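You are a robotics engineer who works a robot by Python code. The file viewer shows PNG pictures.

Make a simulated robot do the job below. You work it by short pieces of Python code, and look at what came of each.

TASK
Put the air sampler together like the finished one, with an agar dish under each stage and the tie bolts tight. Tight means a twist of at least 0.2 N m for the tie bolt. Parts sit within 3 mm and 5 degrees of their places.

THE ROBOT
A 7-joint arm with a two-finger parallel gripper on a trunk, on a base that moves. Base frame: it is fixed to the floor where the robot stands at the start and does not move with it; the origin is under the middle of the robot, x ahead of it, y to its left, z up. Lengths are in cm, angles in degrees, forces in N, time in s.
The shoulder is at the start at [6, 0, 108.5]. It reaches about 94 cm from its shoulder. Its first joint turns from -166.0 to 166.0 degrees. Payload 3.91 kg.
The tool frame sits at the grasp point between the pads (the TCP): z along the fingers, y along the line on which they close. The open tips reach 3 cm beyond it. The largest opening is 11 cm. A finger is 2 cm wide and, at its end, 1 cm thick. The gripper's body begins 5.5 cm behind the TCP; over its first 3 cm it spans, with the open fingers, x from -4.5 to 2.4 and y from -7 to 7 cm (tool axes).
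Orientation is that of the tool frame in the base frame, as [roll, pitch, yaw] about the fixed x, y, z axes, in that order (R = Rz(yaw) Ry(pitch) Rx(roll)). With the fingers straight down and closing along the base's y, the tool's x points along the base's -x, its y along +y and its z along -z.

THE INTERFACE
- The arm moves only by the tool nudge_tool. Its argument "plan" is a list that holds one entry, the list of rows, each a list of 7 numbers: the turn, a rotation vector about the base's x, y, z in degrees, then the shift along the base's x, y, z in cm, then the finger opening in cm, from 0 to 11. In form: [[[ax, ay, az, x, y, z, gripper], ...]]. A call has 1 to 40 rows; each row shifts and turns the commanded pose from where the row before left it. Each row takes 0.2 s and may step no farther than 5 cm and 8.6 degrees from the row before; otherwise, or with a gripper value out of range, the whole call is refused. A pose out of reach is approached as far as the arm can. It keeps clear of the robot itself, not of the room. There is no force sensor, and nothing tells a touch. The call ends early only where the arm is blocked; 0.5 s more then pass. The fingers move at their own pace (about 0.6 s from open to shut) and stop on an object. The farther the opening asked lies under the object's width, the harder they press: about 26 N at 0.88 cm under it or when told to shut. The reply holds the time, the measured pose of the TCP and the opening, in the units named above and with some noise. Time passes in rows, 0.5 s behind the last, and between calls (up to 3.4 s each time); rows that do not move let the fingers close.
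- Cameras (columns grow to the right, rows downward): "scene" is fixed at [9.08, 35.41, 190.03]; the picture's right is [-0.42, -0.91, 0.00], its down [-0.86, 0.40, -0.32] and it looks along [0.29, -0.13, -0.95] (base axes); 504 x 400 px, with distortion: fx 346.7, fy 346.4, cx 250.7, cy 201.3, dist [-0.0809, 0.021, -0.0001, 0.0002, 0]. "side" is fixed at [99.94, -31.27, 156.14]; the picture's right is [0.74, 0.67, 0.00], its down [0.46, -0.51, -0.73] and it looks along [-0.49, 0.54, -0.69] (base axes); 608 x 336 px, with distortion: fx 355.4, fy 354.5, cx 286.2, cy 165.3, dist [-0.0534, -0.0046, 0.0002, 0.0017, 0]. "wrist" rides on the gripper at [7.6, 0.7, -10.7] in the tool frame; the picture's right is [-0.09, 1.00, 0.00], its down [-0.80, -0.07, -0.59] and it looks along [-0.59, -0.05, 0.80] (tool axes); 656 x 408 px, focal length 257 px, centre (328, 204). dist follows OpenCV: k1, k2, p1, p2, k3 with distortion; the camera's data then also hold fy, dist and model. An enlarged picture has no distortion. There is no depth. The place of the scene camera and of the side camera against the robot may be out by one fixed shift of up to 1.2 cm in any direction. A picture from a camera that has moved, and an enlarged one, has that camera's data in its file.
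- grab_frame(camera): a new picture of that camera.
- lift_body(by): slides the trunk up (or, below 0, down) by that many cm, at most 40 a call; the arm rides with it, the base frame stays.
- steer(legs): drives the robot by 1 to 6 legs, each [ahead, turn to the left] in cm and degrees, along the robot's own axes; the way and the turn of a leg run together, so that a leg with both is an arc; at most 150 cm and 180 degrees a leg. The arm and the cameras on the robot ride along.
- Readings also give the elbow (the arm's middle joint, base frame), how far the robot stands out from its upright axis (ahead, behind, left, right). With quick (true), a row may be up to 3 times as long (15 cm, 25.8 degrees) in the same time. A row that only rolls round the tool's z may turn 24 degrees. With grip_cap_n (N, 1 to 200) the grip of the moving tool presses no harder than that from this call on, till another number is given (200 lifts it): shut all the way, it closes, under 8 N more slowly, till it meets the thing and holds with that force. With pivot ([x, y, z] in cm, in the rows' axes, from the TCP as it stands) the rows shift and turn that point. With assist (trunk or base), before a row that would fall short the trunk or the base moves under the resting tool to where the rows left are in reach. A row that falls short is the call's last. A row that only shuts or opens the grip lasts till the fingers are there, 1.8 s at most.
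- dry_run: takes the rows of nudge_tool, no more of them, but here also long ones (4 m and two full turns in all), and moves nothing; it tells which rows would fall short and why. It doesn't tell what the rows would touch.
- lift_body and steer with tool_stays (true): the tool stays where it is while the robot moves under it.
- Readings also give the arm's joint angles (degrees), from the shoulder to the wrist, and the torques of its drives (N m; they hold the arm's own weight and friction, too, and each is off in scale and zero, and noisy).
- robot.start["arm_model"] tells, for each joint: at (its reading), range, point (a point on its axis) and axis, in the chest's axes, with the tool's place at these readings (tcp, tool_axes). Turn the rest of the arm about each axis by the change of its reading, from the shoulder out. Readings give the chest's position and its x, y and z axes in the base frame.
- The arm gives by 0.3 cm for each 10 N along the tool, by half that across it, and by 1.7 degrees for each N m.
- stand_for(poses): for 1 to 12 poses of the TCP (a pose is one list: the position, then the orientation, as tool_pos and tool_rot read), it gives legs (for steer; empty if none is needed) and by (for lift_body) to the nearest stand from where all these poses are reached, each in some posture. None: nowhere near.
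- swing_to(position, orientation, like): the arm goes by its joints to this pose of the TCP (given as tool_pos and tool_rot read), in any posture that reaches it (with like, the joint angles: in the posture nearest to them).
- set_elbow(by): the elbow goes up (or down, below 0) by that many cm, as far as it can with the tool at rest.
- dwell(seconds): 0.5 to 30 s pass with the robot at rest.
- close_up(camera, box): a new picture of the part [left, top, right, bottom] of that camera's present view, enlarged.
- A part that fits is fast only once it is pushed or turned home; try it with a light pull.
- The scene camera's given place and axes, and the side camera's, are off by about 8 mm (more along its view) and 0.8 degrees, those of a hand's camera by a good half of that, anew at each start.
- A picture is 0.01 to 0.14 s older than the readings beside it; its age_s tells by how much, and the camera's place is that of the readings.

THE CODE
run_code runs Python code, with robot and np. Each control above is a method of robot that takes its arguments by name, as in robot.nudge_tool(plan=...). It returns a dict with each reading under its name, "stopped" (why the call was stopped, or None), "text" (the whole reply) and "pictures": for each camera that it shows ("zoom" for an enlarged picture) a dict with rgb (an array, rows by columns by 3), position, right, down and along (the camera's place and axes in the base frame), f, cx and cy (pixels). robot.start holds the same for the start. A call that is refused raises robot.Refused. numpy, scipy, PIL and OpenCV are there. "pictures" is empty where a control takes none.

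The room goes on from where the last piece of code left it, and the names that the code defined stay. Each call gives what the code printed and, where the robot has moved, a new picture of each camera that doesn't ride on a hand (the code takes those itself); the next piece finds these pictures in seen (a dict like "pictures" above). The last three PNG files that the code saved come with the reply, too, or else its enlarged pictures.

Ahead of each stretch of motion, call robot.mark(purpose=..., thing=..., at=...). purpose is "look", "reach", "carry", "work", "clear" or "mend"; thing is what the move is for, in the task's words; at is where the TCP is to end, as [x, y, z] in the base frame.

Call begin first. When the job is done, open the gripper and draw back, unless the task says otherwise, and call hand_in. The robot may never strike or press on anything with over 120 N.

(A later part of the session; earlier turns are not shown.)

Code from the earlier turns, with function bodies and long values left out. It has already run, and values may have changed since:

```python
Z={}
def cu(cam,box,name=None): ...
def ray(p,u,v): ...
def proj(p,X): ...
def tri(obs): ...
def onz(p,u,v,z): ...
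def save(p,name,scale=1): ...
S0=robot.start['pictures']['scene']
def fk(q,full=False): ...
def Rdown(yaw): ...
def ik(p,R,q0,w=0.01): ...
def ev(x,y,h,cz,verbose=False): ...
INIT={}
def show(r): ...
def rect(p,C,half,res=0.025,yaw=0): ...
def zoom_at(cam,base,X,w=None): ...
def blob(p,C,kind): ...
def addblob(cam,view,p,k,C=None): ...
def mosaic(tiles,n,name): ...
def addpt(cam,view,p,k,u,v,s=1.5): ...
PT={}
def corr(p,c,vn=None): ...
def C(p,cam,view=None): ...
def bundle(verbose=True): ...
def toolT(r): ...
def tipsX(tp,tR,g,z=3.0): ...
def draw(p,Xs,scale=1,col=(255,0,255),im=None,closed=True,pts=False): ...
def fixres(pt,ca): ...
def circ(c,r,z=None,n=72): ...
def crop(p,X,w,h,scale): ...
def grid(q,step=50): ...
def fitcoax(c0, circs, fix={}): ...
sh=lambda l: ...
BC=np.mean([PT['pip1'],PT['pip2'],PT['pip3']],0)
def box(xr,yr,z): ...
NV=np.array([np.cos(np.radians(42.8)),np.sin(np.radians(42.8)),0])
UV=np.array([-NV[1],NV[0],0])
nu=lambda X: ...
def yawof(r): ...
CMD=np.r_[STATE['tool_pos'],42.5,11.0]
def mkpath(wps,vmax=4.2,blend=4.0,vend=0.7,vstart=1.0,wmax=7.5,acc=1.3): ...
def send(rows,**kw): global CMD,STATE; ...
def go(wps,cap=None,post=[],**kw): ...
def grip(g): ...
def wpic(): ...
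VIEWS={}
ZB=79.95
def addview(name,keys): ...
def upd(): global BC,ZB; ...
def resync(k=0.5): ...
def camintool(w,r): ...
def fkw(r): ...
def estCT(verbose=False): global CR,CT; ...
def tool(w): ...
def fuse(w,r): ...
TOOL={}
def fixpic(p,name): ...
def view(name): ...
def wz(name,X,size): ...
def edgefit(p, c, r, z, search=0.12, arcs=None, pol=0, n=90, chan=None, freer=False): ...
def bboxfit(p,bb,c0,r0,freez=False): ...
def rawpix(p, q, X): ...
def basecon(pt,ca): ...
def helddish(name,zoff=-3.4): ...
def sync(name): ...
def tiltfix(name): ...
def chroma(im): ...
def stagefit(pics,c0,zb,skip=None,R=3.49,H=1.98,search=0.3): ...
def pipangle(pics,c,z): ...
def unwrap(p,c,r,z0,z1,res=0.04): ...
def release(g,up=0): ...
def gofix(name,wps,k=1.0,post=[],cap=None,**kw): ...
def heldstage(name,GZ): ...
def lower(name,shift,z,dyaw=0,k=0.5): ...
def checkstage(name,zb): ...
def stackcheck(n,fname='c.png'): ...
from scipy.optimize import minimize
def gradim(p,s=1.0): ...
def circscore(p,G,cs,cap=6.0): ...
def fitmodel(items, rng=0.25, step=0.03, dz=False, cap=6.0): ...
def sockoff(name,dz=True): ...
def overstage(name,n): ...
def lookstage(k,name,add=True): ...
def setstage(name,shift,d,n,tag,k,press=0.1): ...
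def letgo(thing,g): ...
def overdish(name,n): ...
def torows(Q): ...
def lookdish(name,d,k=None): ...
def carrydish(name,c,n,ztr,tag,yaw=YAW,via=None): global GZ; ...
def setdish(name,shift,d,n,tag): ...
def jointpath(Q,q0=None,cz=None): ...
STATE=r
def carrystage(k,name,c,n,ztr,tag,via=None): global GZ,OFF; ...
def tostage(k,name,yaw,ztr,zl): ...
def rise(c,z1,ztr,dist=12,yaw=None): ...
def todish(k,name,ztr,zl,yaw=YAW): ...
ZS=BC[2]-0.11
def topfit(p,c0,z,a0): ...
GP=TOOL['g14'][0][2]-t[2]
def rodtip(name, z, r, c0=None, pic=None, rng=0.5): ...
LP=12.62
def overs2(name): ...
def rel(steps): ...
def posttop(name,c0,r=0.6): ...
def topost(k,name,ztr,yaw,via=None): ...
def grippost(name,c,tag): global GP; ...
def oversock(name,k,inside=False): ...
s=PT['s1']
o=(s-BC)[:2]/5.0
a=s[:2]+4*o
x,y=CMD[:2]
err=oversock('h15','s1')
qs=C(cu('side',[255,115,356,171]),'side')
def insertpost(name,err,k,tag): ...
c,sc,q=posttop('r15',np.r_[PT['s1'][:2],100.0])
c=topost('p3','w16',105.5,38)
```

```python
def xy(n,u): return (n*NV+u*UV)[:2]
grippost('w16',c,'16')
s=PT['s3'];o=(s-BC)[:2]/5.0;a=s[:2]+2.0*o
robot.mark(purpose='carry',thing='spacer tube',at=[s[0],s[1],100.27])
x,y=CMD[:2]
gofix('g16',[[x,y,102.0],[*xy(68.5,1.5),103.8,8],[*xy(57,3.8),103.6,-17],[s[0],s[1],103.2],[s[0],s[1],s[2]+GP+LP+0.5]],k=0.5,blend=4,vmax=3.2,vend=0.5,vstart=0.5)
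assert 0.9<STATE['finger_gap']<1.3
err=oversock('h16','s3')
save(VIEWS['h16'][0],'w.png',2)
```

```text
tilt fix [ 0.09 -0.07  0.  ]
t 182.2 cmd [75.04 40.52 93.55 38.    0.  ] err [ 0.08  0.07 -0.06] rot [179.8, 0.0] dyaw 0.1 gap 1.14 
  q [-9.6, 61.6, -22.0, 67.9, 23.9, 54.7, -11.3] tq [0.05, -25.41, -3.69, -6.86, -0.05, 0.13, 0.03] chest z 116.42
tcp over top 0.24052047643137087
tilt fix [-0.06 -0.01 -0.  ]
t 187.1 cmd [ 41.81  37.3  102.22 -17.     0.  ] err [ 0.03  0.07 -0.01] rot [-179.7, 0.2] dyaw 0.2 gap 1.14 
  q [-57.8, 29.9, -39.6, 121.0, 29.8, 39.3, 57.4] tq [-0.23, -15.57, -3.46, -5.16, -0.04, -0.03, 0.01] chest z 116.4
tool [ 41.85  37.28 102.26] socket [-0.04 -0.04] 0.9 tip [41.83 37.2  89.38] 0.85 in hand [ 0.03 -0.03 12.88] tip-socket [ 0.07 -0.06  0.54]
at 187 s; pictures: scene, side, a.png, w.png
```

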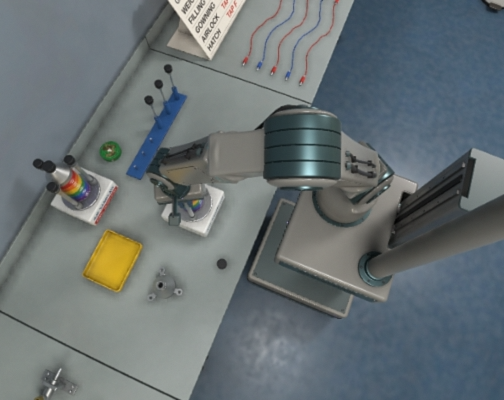

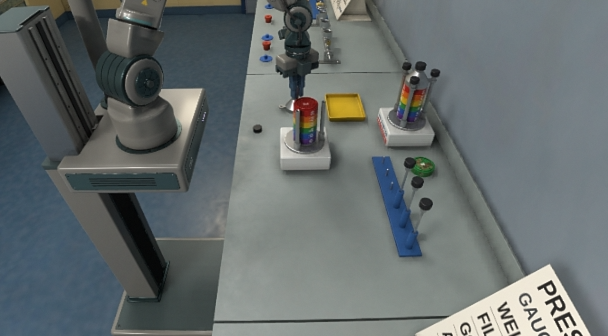

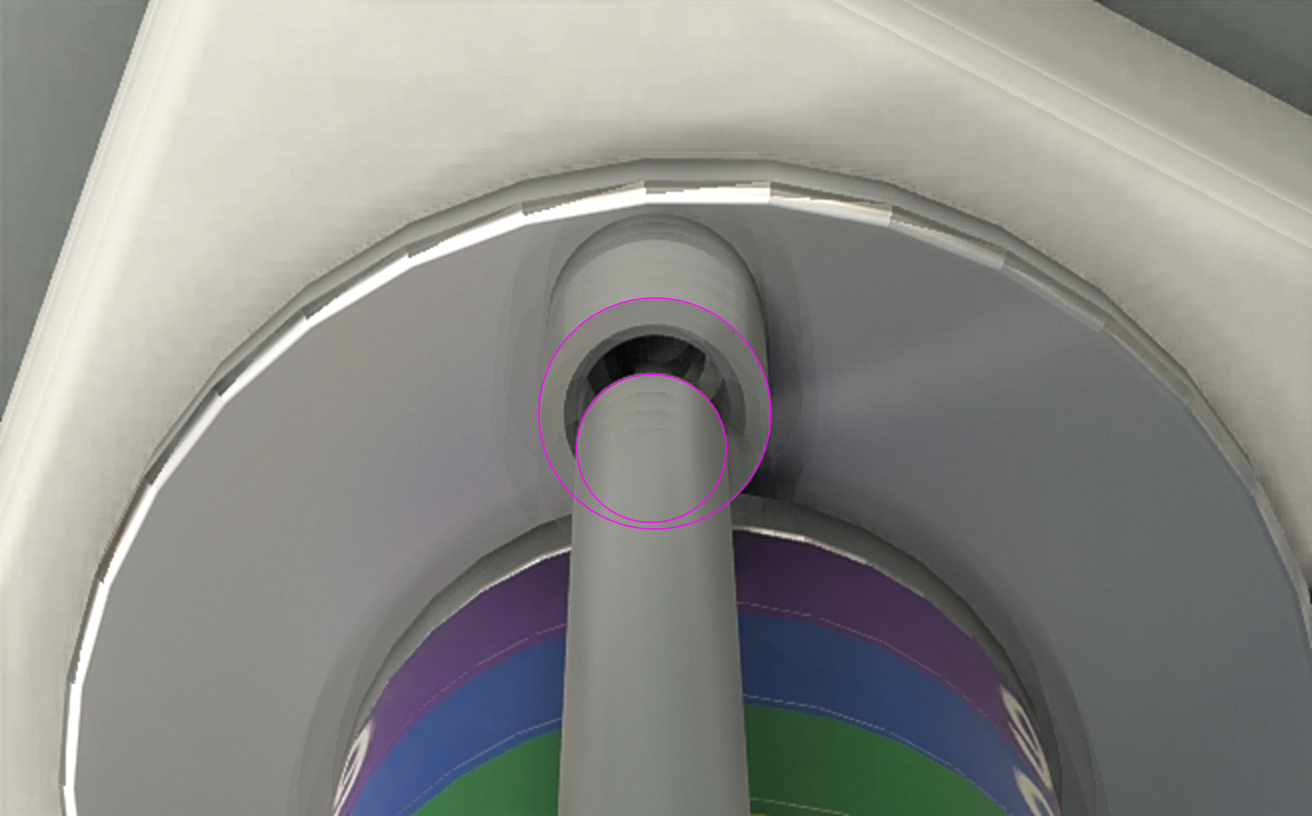

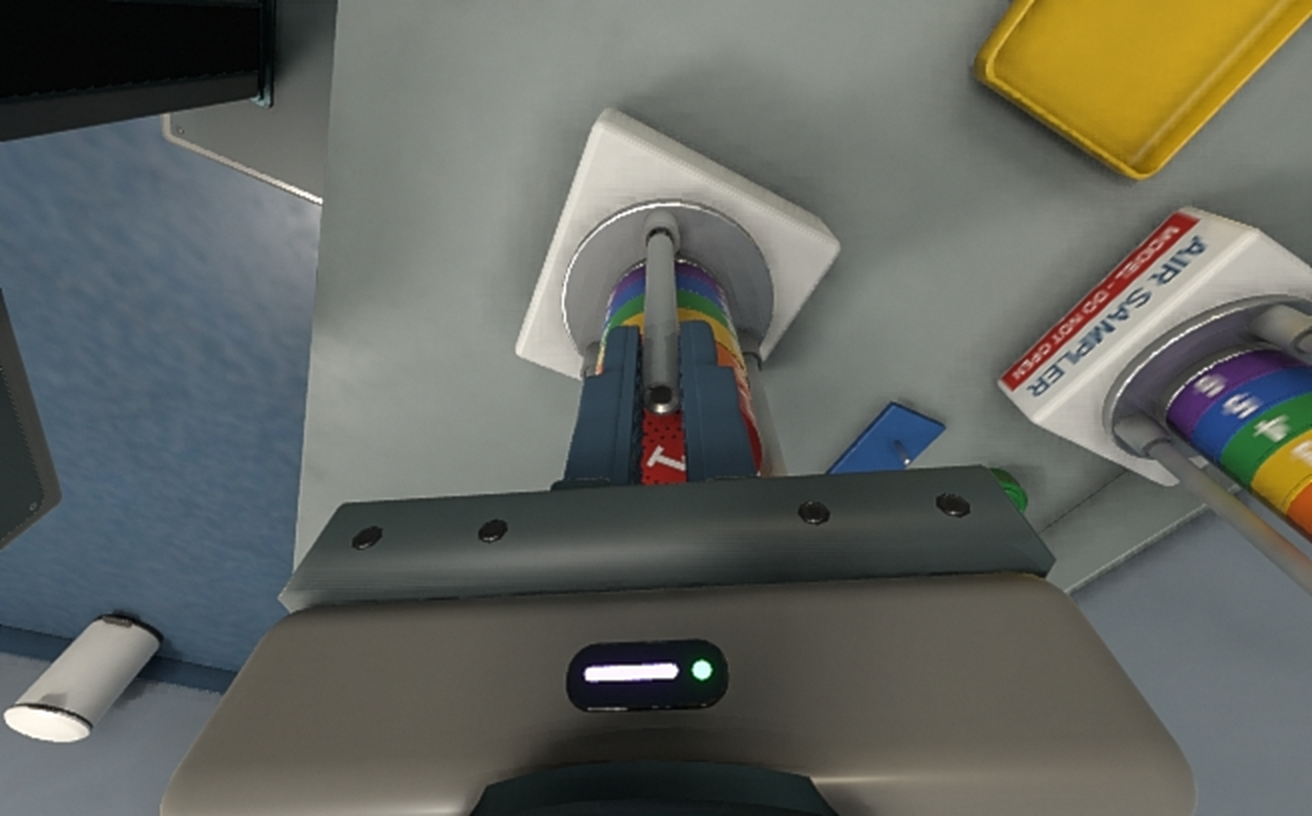

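```python
insertpost('h16',err*0.8,'s3','16')
CC=np.mean([PT['ear1'],PT['ear2'],PT['ear3']],0);print(CC,PT['conetop'])
cc=np.r_[(CC[:2]+PT['conetop'][:2])/2,0]
q=crop(C(INIT['conetop','side'],'side'),np.r_[cc[:2],83],200,170,5)
save(draw(q,[circ(cc,1.2,86.2),circ(cc,1.2,84.2),circ(cc,3.5,ZB),circ(cc,3.5,ZB+1.4)]+[circ(PT[k],0.95,ZB+1.4) for k in('ear1','ear2','ear3')]),'b.png')
q=crop(C(INIT['cap','side'],'side'),PT['cap'],100,85,8)
save(draw(q,[circ(PT['cap'],1.6,ZB),circ(PT['cap'],1.6,PT['cap'][2])]),'c.png')
```

```text
t 188.2 cmd [ 41.8   37.32 101.16 -17.     0.  ] err [ 0.02  0.02 -0.1 ] rot [-179.7, 0.3] dyaw 0.2 gap 1.14 
  q [-57.0, 31.1, -38.4, 121.3, 31.1, 37.7, 56.6] tq [-0.25, -15.16, -3.47, -5.66, -0.09, 0.29, 0.05] chest z 116.4
tool [ 41.79  37.32 101.17] depth 0.5461495539308032
t 189.2 cmd [ 41.8   37.32  99.99 -17.     0.  ] err [-0.02 -0.09  0.14] rot [180.0, -0.1] dyaw 0.3 gap 1.14 
  q [-55.4, 32.1, -36.8, 121.7, 32.7, 36.3, 55.0] tq [0.14, -13.79, -2.39, -4.24, 0.1, -0.01, -0.04] chest z 116.41
tool [ 41.84  37.25 100.14] depth 1.5816789262157442
[27.3  53.73 81.08] [27.21 53.57 86.2 ]
at 189 s; pictures: scene, side, a.png, b.png, c.png
```

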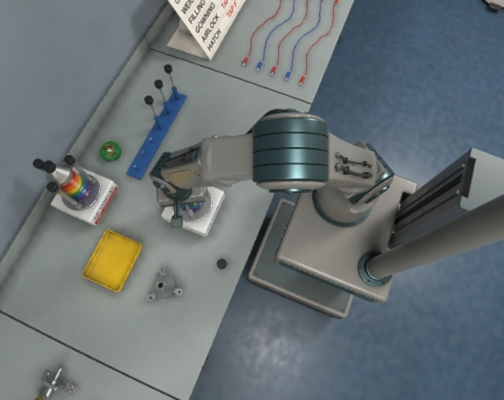

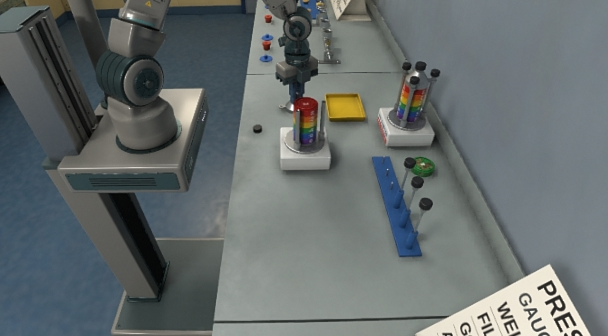

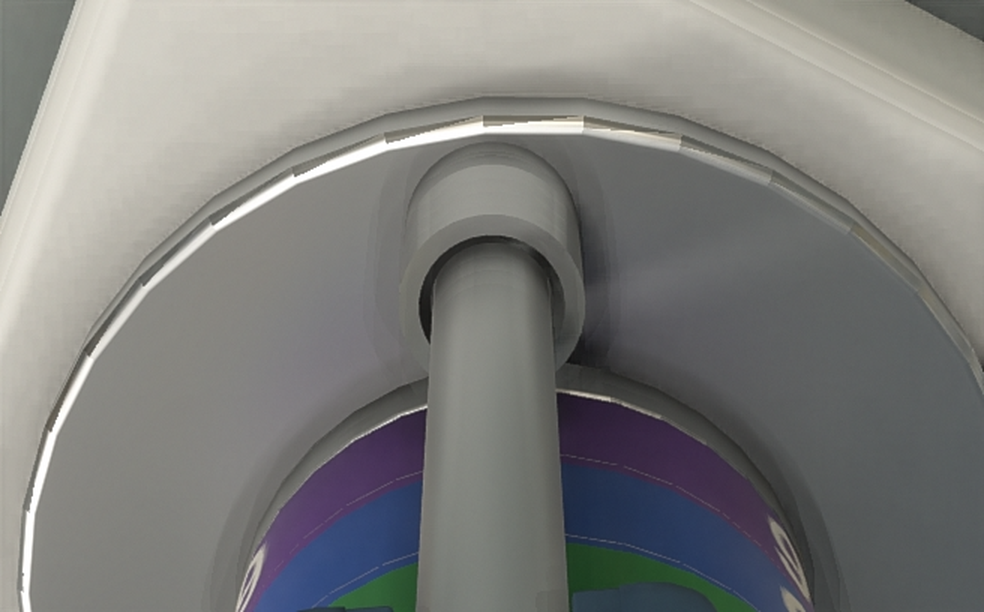

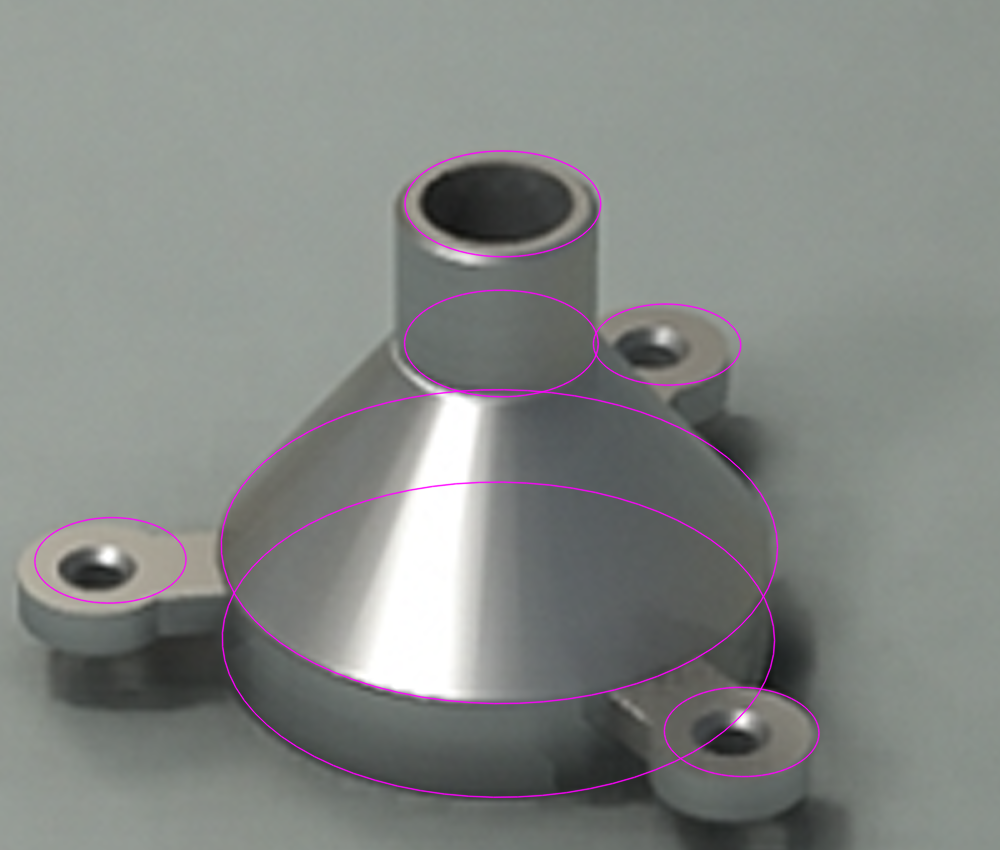

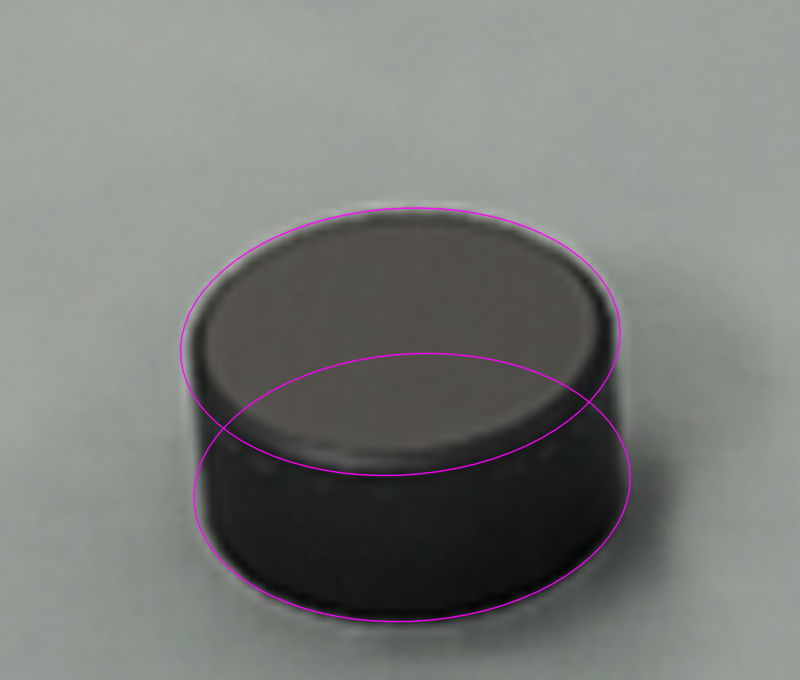

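```python
letgo('spacer tube',2.4)
view('r16');c,sc,q=posttop('r16',np.r_[PT['s3'][:2],100.0]);print('post top',c,c[:2]-PT['s3'][:2],sc)
sync('r16')
cc=np.array([27.2,53.62])
robot.mark(purpose='reach',thing='inlet cone',at=[cc[0],cc[1],ZB+7.6])
x,y=CMD[:2];m=np.array([x,y])+(cc-[x,y])*0.35
wp=[[x,y,105],[m[0],m[1],104,-16,3.2],[cc[0],cc[1],97,-14,4.4],[cc[0],cc[1],ZB+7.6+2.4,-14,4.4]]
print(robot.dry_run(plan=[torows(mkpath(wp,blend=3.5))])['text'])
go(wp,blend=3.5)
def conefit(name,c0,zb,ang,use=(0,1,2)):
    q=C(wz(name,np.r_[c0[:2],zb+2],13),'wrist',name);G=gradim(q)
    a0=CMD[3]+180
    def cs(x):
        c=x[:2];L=[(np.r_[c,zb+x[3]],3.5,[(a0-35,a0+35)]),(np.r_[c,zb+1.4+x[3]],3.5,[(a0-45,a0+45)]),(np.r_[c,zb+6.4+x[3]],0.97,None)]
        for j in use:
            a=np.radians(x[2]+120*j);e=np.r_[c+5.0*np.array([np.cos(a),np.sin(a)]),zb+1.4+x[3]]
            L+=[(e,0.95,[(x[2]+120*j-130,x[2]+120*j+130)]),(e,0.48,None)]
        return L
    f=lambda x:-circscore(q,G,cs(x),4)
    best=min((f(np.r_[c0[0]+a,c0[1]+b,ang+t,0]),a,b,t) for a in np.arange(-.24,.25,.06) for b in np.arange(-.24,.25,.06) for t in(-1.4,-.7,0,.7,1.4))
    x0=np.r_[c0[0]+best[1],c0[1]+best[2],ang+best[3],0]
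    s=minimize(f,x0,method='Nelder-Mead',options=dict(xatol=0.003,fatol=0.02,initial_simplex=np.vstack([x0,x0+np.diag([.03,.03,.4,.05])])))
    im=draw(q,[circ(c,r) for c,r,_ in cs(s.x)],2)
    return s.x,q,im
xc,q,im=conefit('w17',cc,ZB,106,use=(0,1));print(xc,TOOL['w17'][0]);save(im,'a.png')
save(cu('side',[270,85,371,150]),'b.png',2)
```

```text
t 190.0 cmd [ 41.8   37.32  99.99 -17.     2.4 ] err [-0.07  0.02 -0.22] rot [180.0, -0.1] dyaw 0.3 gap 2.44 
  q [-55.4, 32.2, -36.6, 121.7, 32.9, 36.1, 54.9] tq [0.7, -15.47, -3.46, -4.94, 0.02, 0.0, -0.07] chest z 116.4
post top [ 41.7  37.3 100. ] [-0.1   0.01] 0.7414173945629478
every row is in reach
t 193.0 cmd [ 27.2   53.62  89.85 -14.     4.4 ] err [ 0.05 -0.07 -0.11] rot [-179.9, -0.1] dyaw 0.1 gap 4.43 
  q [-66.1, 56.0, -29.1, 93.7, 38.2, 40.7, 74.3] tq [0.5, -22.54, -4.56, -5.51, 0.01, -0.01, -0.07] chest z 116.44
Traceback (most recent call last):
  File "code78", line 26, in <module>
    xc,q,im=conefit('w17',cc,ZB,106,use=(0,1));print(xc,TOOL['w17'][0]);save(im,'a.png')
            ~~~~~~~^^^^^^^^^^^^^^^^^^^^^^^^^^^
  File "code78", line 12, in conefit
    q=C(wz(name,np.r_[c0[:2],zb+2],13),'wrist',name);G=gradim(q)
        ~~^^^^^^^^^^^^^^^^^^^^^^^^^^^^
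  File "code24", line 25, in wz
    def wz(name,X,size): return fixpic(_wz(name,X,size),name)
                                       ~~~^^^^^^^^^^^^^
  File "code19", line 49, in wz
    w=VIEWS[name][0];q=C(w,'wrist',name);u,v=proj(q,X)[0]
      ~~~~~^^^^^^
KeyError: 'w17'
at 193 s; pictures: scene, side, 510_zoom.png
```

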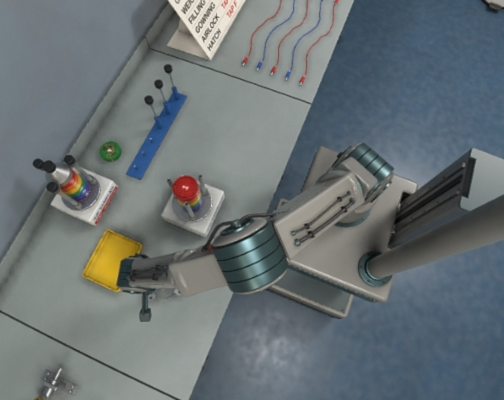

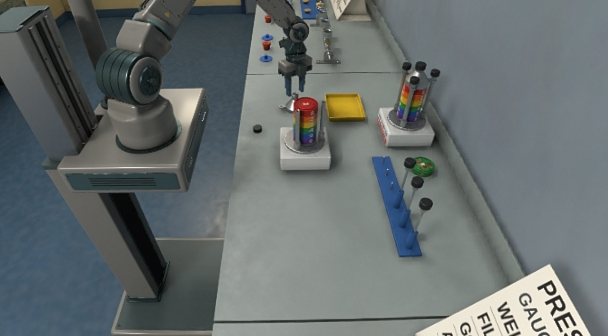

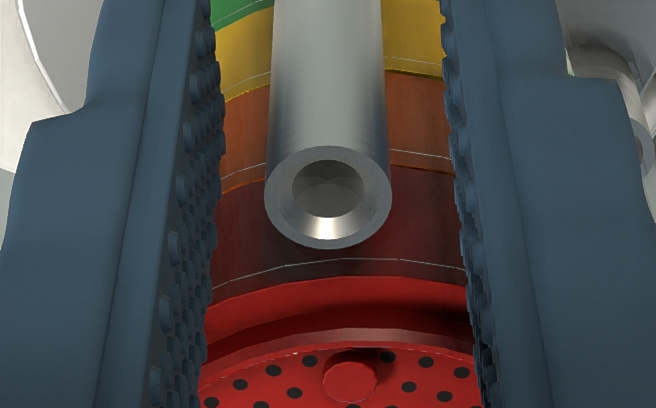

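```python
view('w17')
xc,q,im=conefit('w17',cc,ZB,106,use=(0,1));print(xc,TOOL['w17'][0]);save(im,'a.png')
ps=C(cu('side',[270,85,371,150]),'side');pc=C(zoom_at('scene',S0,np.r_[BC[:2],95]),'scene')
cs=[circ(PT[k],0.6,100.0) for k in('s1','s2','s3')]
save(np.hstack([draw(crop(ps,np.r_[BC[:2],98],220,200,3),cs),draw(crop(pc,np.r_[BC[:2],98],220,200,3),cs)]),'b.png')
```

```text
[ 27.2   53.58 106.95   0.06] [27.21 53.57 89.81]
at 193 s; pictures: a.png, b.png
```

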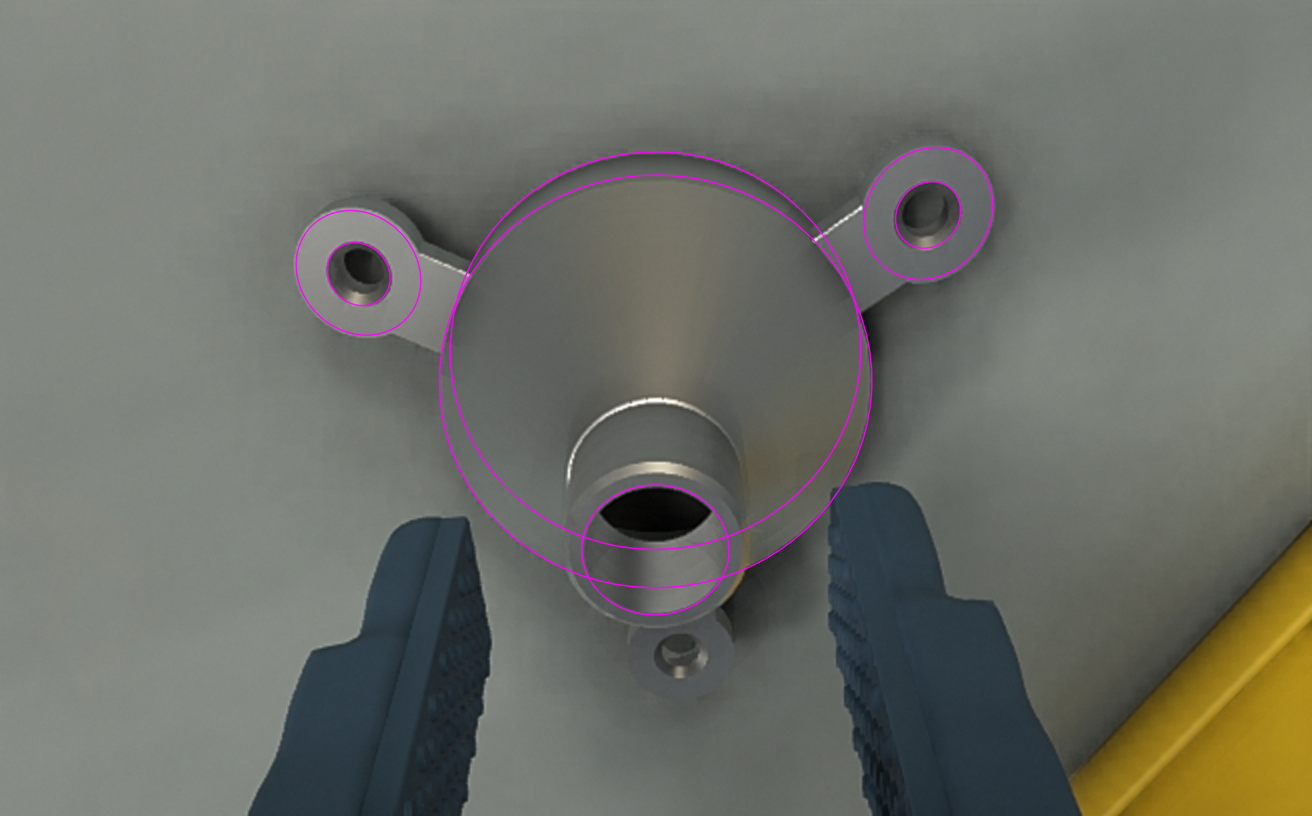

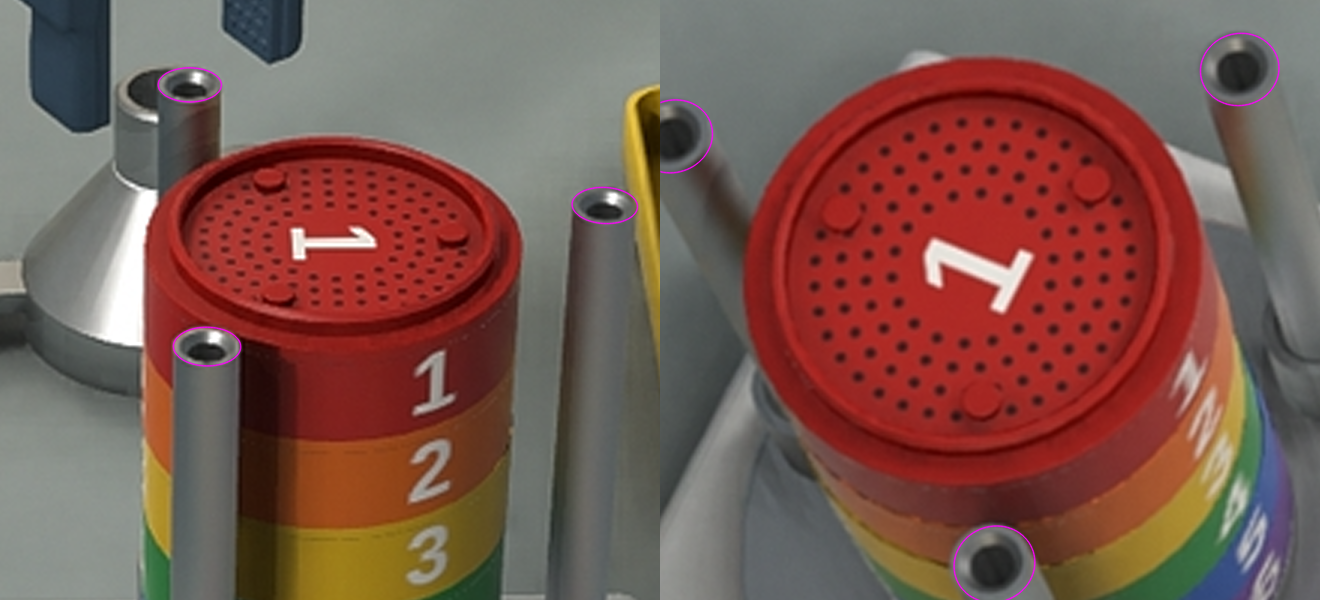

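```python
gofix('w17',[[xc[0],xc[1],ZB+7.62,None,3.6]],k=0.4,post=[grip(0),grip(0)])
assert 2.2<STATE['finger_gap']<2.6
view('g17');xg,q,im=conefit('g17',xc,ZB,xc[2],use=(0,1));tp,tR=TOOL['g17']
COFF=tR.T@(np.r_[xg[:2],ZB+xg[3]]-tp);CANG=xg[2]-np.degrees(np.arctan2(-tR[1,0],-tR[0,0]));print(xg,COFF,CANG)
yaw=162.85-CANG;zt=ZS+12+COFF[2]
robot.mark(purpose='carry',thing='inlet cone',at=[BC[0],BC[1],zt])
x,y=CMD[:2];u=(np.array([x,y])-BC[:2]);u/=np.linalg.norm(u);m=BC[:2]+u*14.5
gofix('g17',[[x,y,95],[m[0],m[1],zt+3.3,20],[BC[0],BC[1],zt+3.3,yaw],[BC[0],BC[1],zt+1.1]],k=0.5,blend=3,vmax=3.2,vend=0.5,vstart=0.6)
assert 2.2<STATE['finger_gap']<2.6
def overcone(name):
    view(name);tp,tR=TOOL[name];c0=tp+tR@COFF;ang=CANG+np.degrees(np.arctan2(-tR[1,0],-tR[0,0]))
    xh,q,im=conefit(name,c0,c0[2],ang,use=(0,1))
    d,sc=sockoff2(name)
    print('tool',tp,'cone pred',c0,ang,'seen',xh,'base seen off',d,round(sc,2),'shift',BC[:2]+d[:2]-xh[:2],'bottom',c0[2]+xh[3]-d[2])
    save(draw(q,[circ(PT[k]+d,0.6,100+d[2]) for k in('s1','s3')]+[circ(PT[k]+d,0.945) for k in('s1','s3')]+[circ(BC+d,3.5,ZS+12+d[2])],2,im=im,col=(0,255,255)),'a.png')
    return xh,d
def sockoff2(name):
    a0=CMD[3]+180
    p=C(wz(name,np.r_[BC[:2],ZS+4],13),'wrist',name)
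    cs=[(np.r_[BC[:2],ZS+2*j],3.5,[(a0-35,a0+35)]) for j in range(0,6)]+[(np.r_[BC[:2],86.46],6.1,[(a0-45,a0+45)])]
    for k in('s1','s3'):
        an=np.degrees(np.arctan2(*(PT[k]-BC)[1::-1]));cs.append((PT[k],0.945,[(a0-70,a0+70)]))
    e,sc=fitmodel([(p,cs)],rng=0.25,step=0.04)
    return np.r_[e,0],sc
xh,d=overcone('h17')
```

```text
tilt fix [ 0.03 -0.01  0.  ]
t 194.6 cmd [ 27.2   53.58  87.47 -14.     0.  ] err [ 0.13 -0.02 -0.14] rot [-179.9, -0.1] dyaw 0.1 gap 2.44 
  q [-65.1, 58.5, -27.6, 92.9, 39.2, 38.8, 73.7] tq [0.06, -22.88, -4.79, -4.76, -0.08, -0.1, 0.01] chest z 116.44
[ 27.18  53.58 106.99   0.06] [0.02 0.02 7.51] 120.86520250360275
tilt fix [ 0.05 -0.04  0.  ]
t 199.0 cmd [ 46.58  35.83 107.86  41.98   0.  ] err [ 0.06  0.09 -0.  ] rot [179.9, 0.1] dyaw -0.3 gap 2.44 
  q [-45.2, 21.5, -32.1, 117.4, 16.3, 45.2, 4.0] tq [0.51, -14.59, -2.57, -6.76, 0.01, 0.05, -0.03] chest z 116.36
tool [ 46.69  35.86 107.96] cone pred [ 46.65  35.89 100.45] 162.5972523916608 seen [ 46.67  35.87 162.34  -0.02] base seen off [-0.03  0.08  0.  ] 0.84 shift [-0.12  0.04] bottom 100.43306720839928
at 199 s; pictures: scene, side, a.png
```

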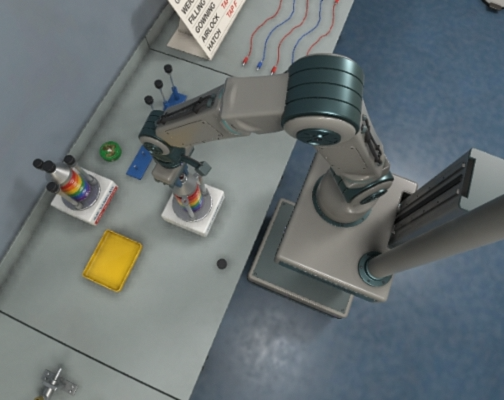

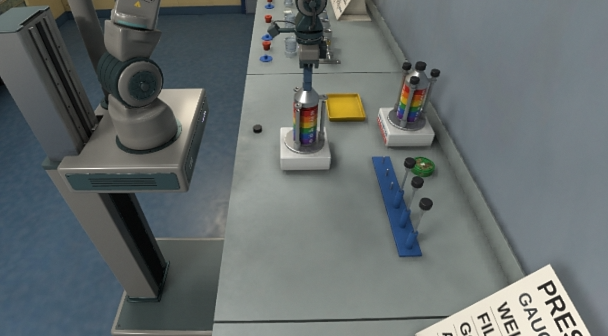

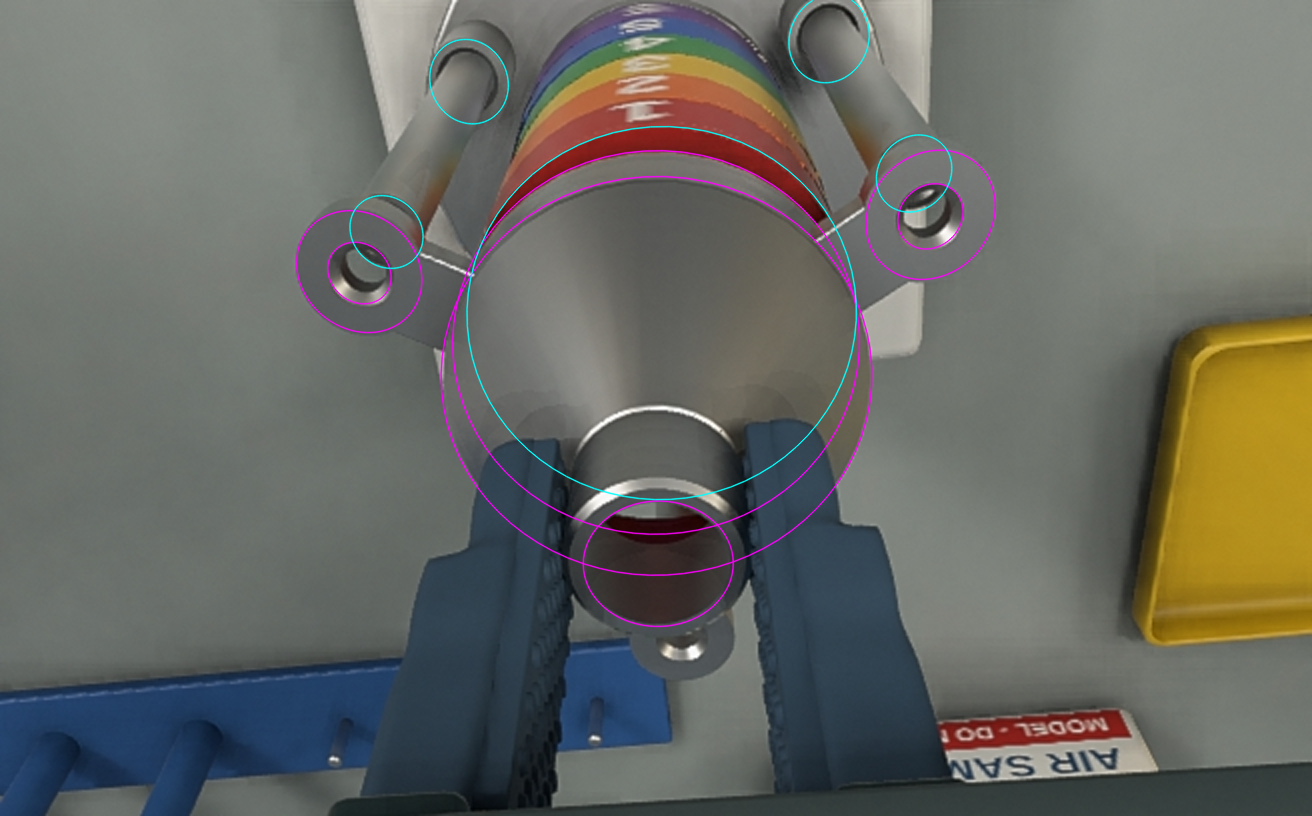

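```python
lower('h17',(BC[:2]+d[:2]-xh[:2])*0.85,TOOL['h17'][0][2]-1.24,0.5,k=0.3)
xh,d=overcone('p17')
tl=[]
for k in('s1','s2','s3'):
    p=C(wz('p17',np.r_[PT[k][:2],100.6],2),'wrist','p17');tl.append(crop(p,np.r_[PT[k][:2],100.5],200,200,2.1)['rgb'])
save(np.hstack(tl),'b.png')
ps=C(cu('side',[270,75,371,140]),'side');save(crop(ps,np.r_[BC[:2],100],260,200,4),'c.png')
```

```text
tilt fix [-0.07 -0.03 -0.  ]
t 200.2 cmd [ 46.59  35.89 106.72  42.48   0.  ] err [-0.02  0.04  0.13] rot [179.9, 0.0] dyaw 0.1 gap 2.44 
  q [-44.8, 22.8, -31.3, 117.8, 16.9, 43.7, 3.1] tq [0.86, -13.62, -2.16, -5.77, 0.14, 0.12, 0.05] chest z 116.36
tool [ 46.51  35.93 106.86] cone pred [46.48 35.93 99.35] 163.42541275864005 seen [ 46.49  35.92 163.34  -0.02] base seen off [-0.06  0.06  0.  ] 0.84 shift [ 0.02 -0.04] bottom 99.33047700541262
at 200 s; pictures: scene, side, a.png, b.png, c.png
```

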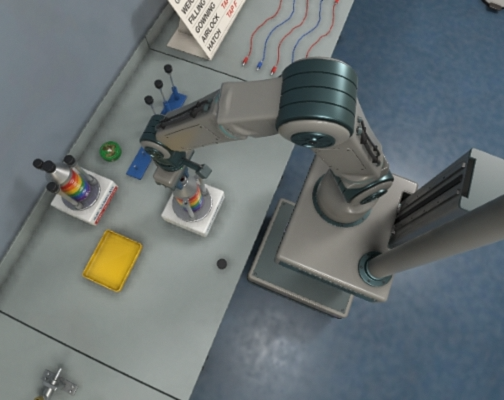

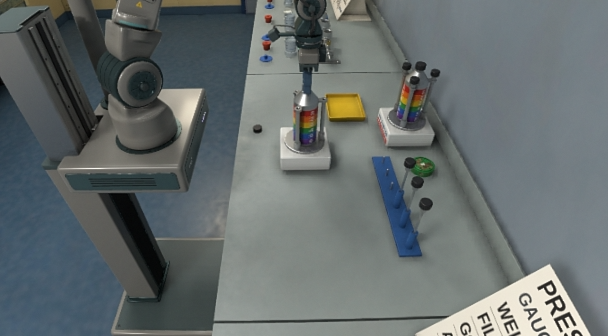

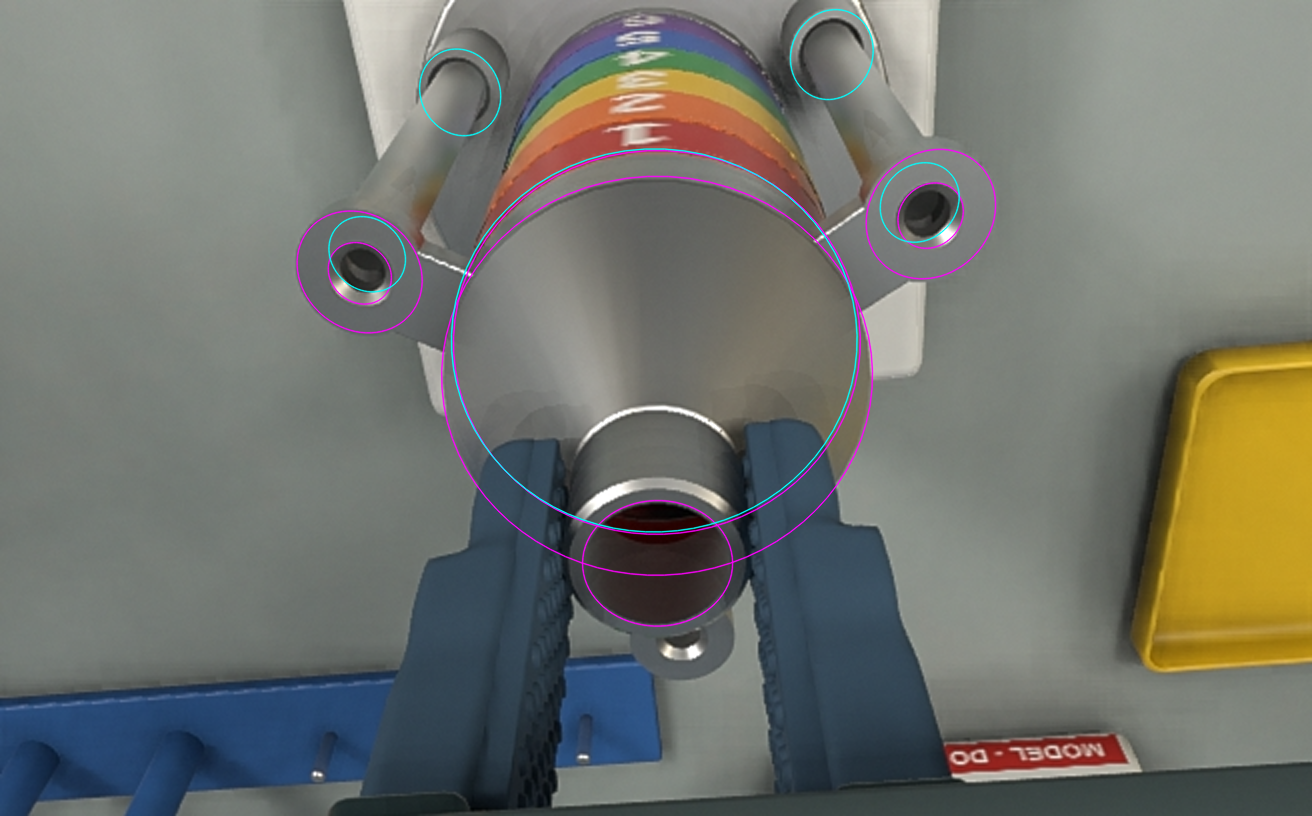

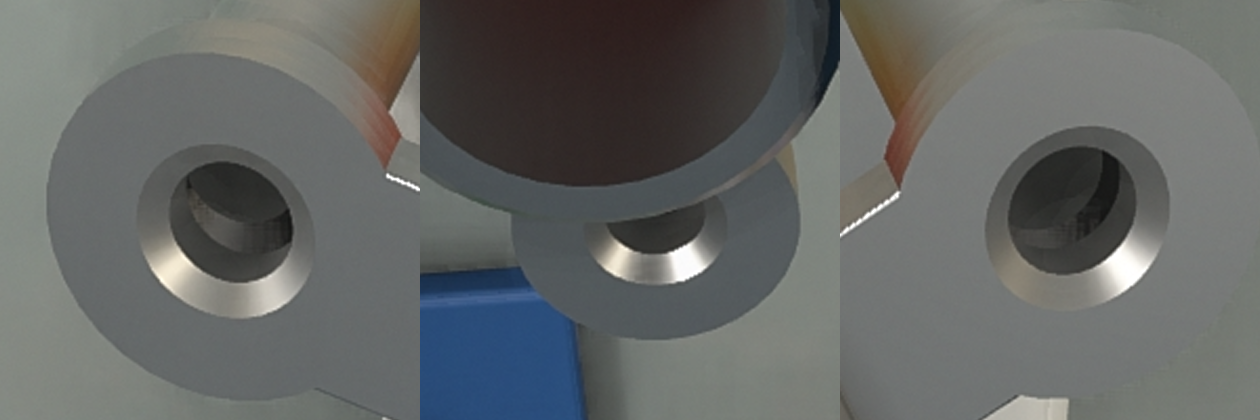

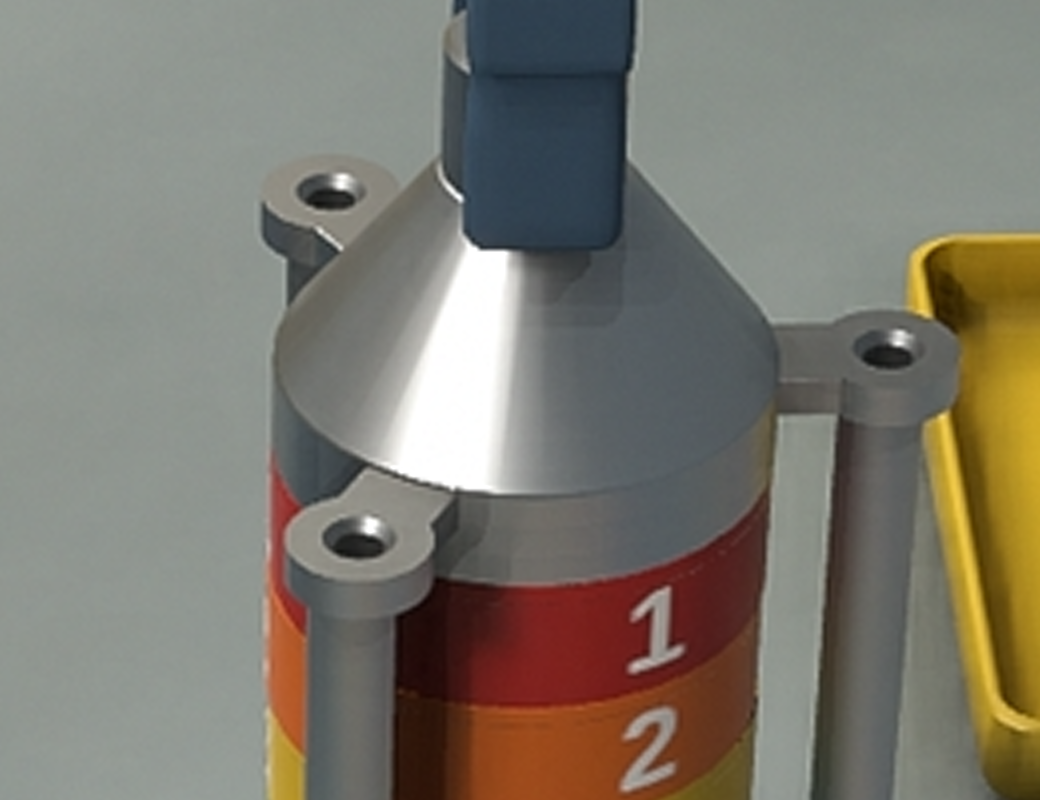

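```python
w=VIEWS['w16'][0];q=C(w,'wrist');tp,tR=TOOL['w16'];g=VIEWS['w16'][1]['finger_gap']
def onx(q,u,v,x):
    o,d=ray(q,u,v);o=tR.T@(o-tp);d=tR.T@d;return o+d*(x-o[0])/d[0]
for u,v in[(709,318),(737,318),(744,326),(751,362),(770,364),(781,400),(790,435),(802,474),(727,478),(611,329),(581,330),(574,338),(570,376),(552,378),(541,415),(523,483)]:
    X=onx(q,u/2,v/2,1.0);print((u,v),'thick %.2f  from tip %.2f'%(abs(X[1])-g/2,3-X[2]))
qq=crop(q,tp,170,120,7);save(grid(qq),'a.png')
```

```text
(709, 318) thick 0.12  from tip -0.04
(737, 318) thick 0.98  from tip 0.11
(744, 326) thick 1.12  from tip 0.67
(751, 362) thick 1.04  from tip 2.75
(770, 364) thick 1.52  from tip 2.92
(781, 400) thick 1.50  from tip 4.57
(790, 435) thick 1.45  from tip 5.89
(802, 474) thick 1.44  from tip 7.13
(727, 478) thick -0.06  from tip 7.11
(611, 329) thick 0.01  from tip 0.19
(581, 330) thick 0.98  from tip 0.10
(574, 338) thick 1.14  from tip 0.60
(570, 376) thick 0.95  from tip 2.79
(552, 378) thick 1.45  from tip 2.83
(541, 415) thick 1.43  from tip 4.51
(523, 483) thick 1.37  from tip 6.90
at 200 s; pictures: a.png
```

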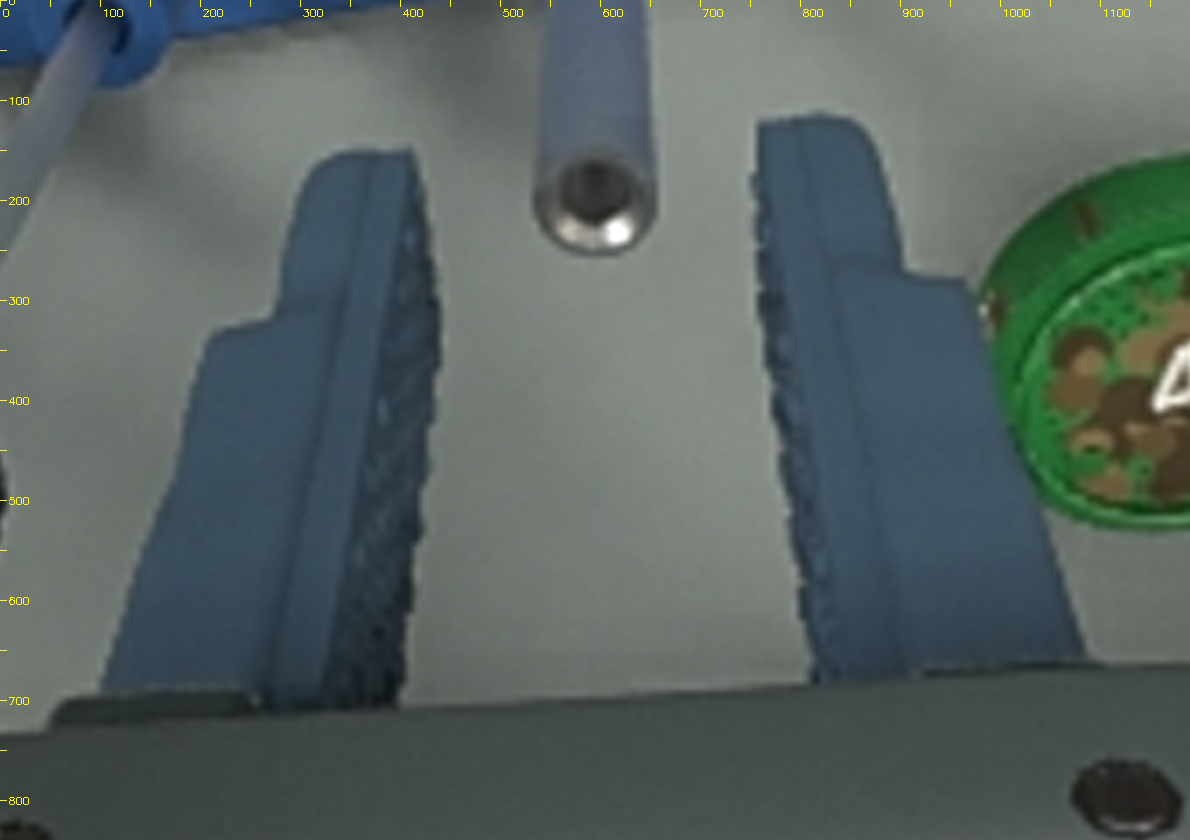

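```python
letgo('inlet cone',3.6)
view('r17');xh,q,im=conefit('r17',BC,ZS+12.05,162.9,use=(0,1));d,sc=sockoff2('r17');print('cone',xh[:2]-BC[:2]-d[:2],xh[2:],d)
CONE=np.r_[xh[:2]-d[:2],xh[2]]
EAR={k:np.r_[CONE[:2]+5.0*np.array([np.cos(np.radians(CONE[2]+a)),np.sin(np.radians(CONE[2]+a))]),100.69] for k,a in(('s3',0),('s1',120),('s2',240))}
for k in EAR:print(k,EAR[k],EAR[k][:2]-PT[k][:2])
sync('r17')
def knobfit(name,c0,pic=None,rng=0.35,dz=False):
    q=pic or C(wz(name,c0-[0,0,0.7],4.5),'wrist',name)
    v=q['position']-c0;a0=np.degrees(np.arctan2(v[1],v[0]))
    cs=[(c0-[0,0,0.1],1.3,[(a0+95,a0+265)]),(c0-[0,0,1.42],1.3,[(a0-70,a0+70)])]
    e,sc=fitmodel([(q,cs)],rng=rng,step=0.035,cap=8,dz=dz)
    c=c0+np.r_[e,0][:3]
    return c,sc,q
def tobolt(k,name,yaw,ztr,via=None):
    t=PT[k];robot.mark(purpose='reach',thing='tie bolt',at=[t[0],t[1],t[2]+1.85])
    x,y=CMD[:2]
    wp=[[x,y,ztr]]+(via or [])+[[t[0],t[1],106.5,yaw,4.2],[t[0],t[1],t[2]+3.7,yaw,4.2]]
    tt=robot.dry_run(plan=[torows(mkpath(wp+[[t[0],t[1],t[2]+1.8]],blend=3.5))])['text'];print(tt);assert tt.startswith('every')
    go(wp,blend=3.5)
    view(name);c,sc,q=knobfit(name,t);print(k,c,sc,'tool',TOOL[name][0])
    save(draw(q,[circ(c-[0,0,0.1],1.3),circ(c-[0,0,1.42],1.3)],2),'a.png');save(VIEWS[name][0],'w.png',2)
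    return c
c=tobolt('b1','w18',85,111)
```

```text
t 200.7 cmd [ 46.59  35.89 106.72  42.48   3.6 ] err [ 0.    0.18 -0.04] rot [-180.0, 0.0] dyaw 0.1 gap 3.64 
  q [-44.7, 22.9, -31.2, 117.9, 17.0, 43.5, 3.0] tq [0.55, -14.91, -2.68, -6.26, -0.01, 0.08, 0.0] chest z 116.35
cone [-0.02  0.03] [163.32   0.02] [-0.01  0.08  0.  ]
s3 [ 41.77  37.29 100.69] [-0.04 -0.  ]
s1 [ 47.71  30.99 100.69] [0.02 0.04]
s2 [ 50.2   39.29 100.69] [-0.05  0.06]
every row is in reach
t 204.4 cmd [ 79.33  35.61 101.07  85.     4.2 ] err [-0.    0.09 -0.02] rot [-179.9, 0.0] dyaw -0.2 gap 4.18 
  q [-1.8, 55.3, -18.4, 65.9, 17.1, 61.3, -59.7] tq [-0.19, -25.87, -3.25, -7.16, -0.15, 0.02, 0.05] chest z 116.42
b1 [79.42 35.8  97.37] 0.9800849430622789 tool [ 79.35  35.59 101.01]
at 204 s; pictures: scene, side, a.png, w.png
```

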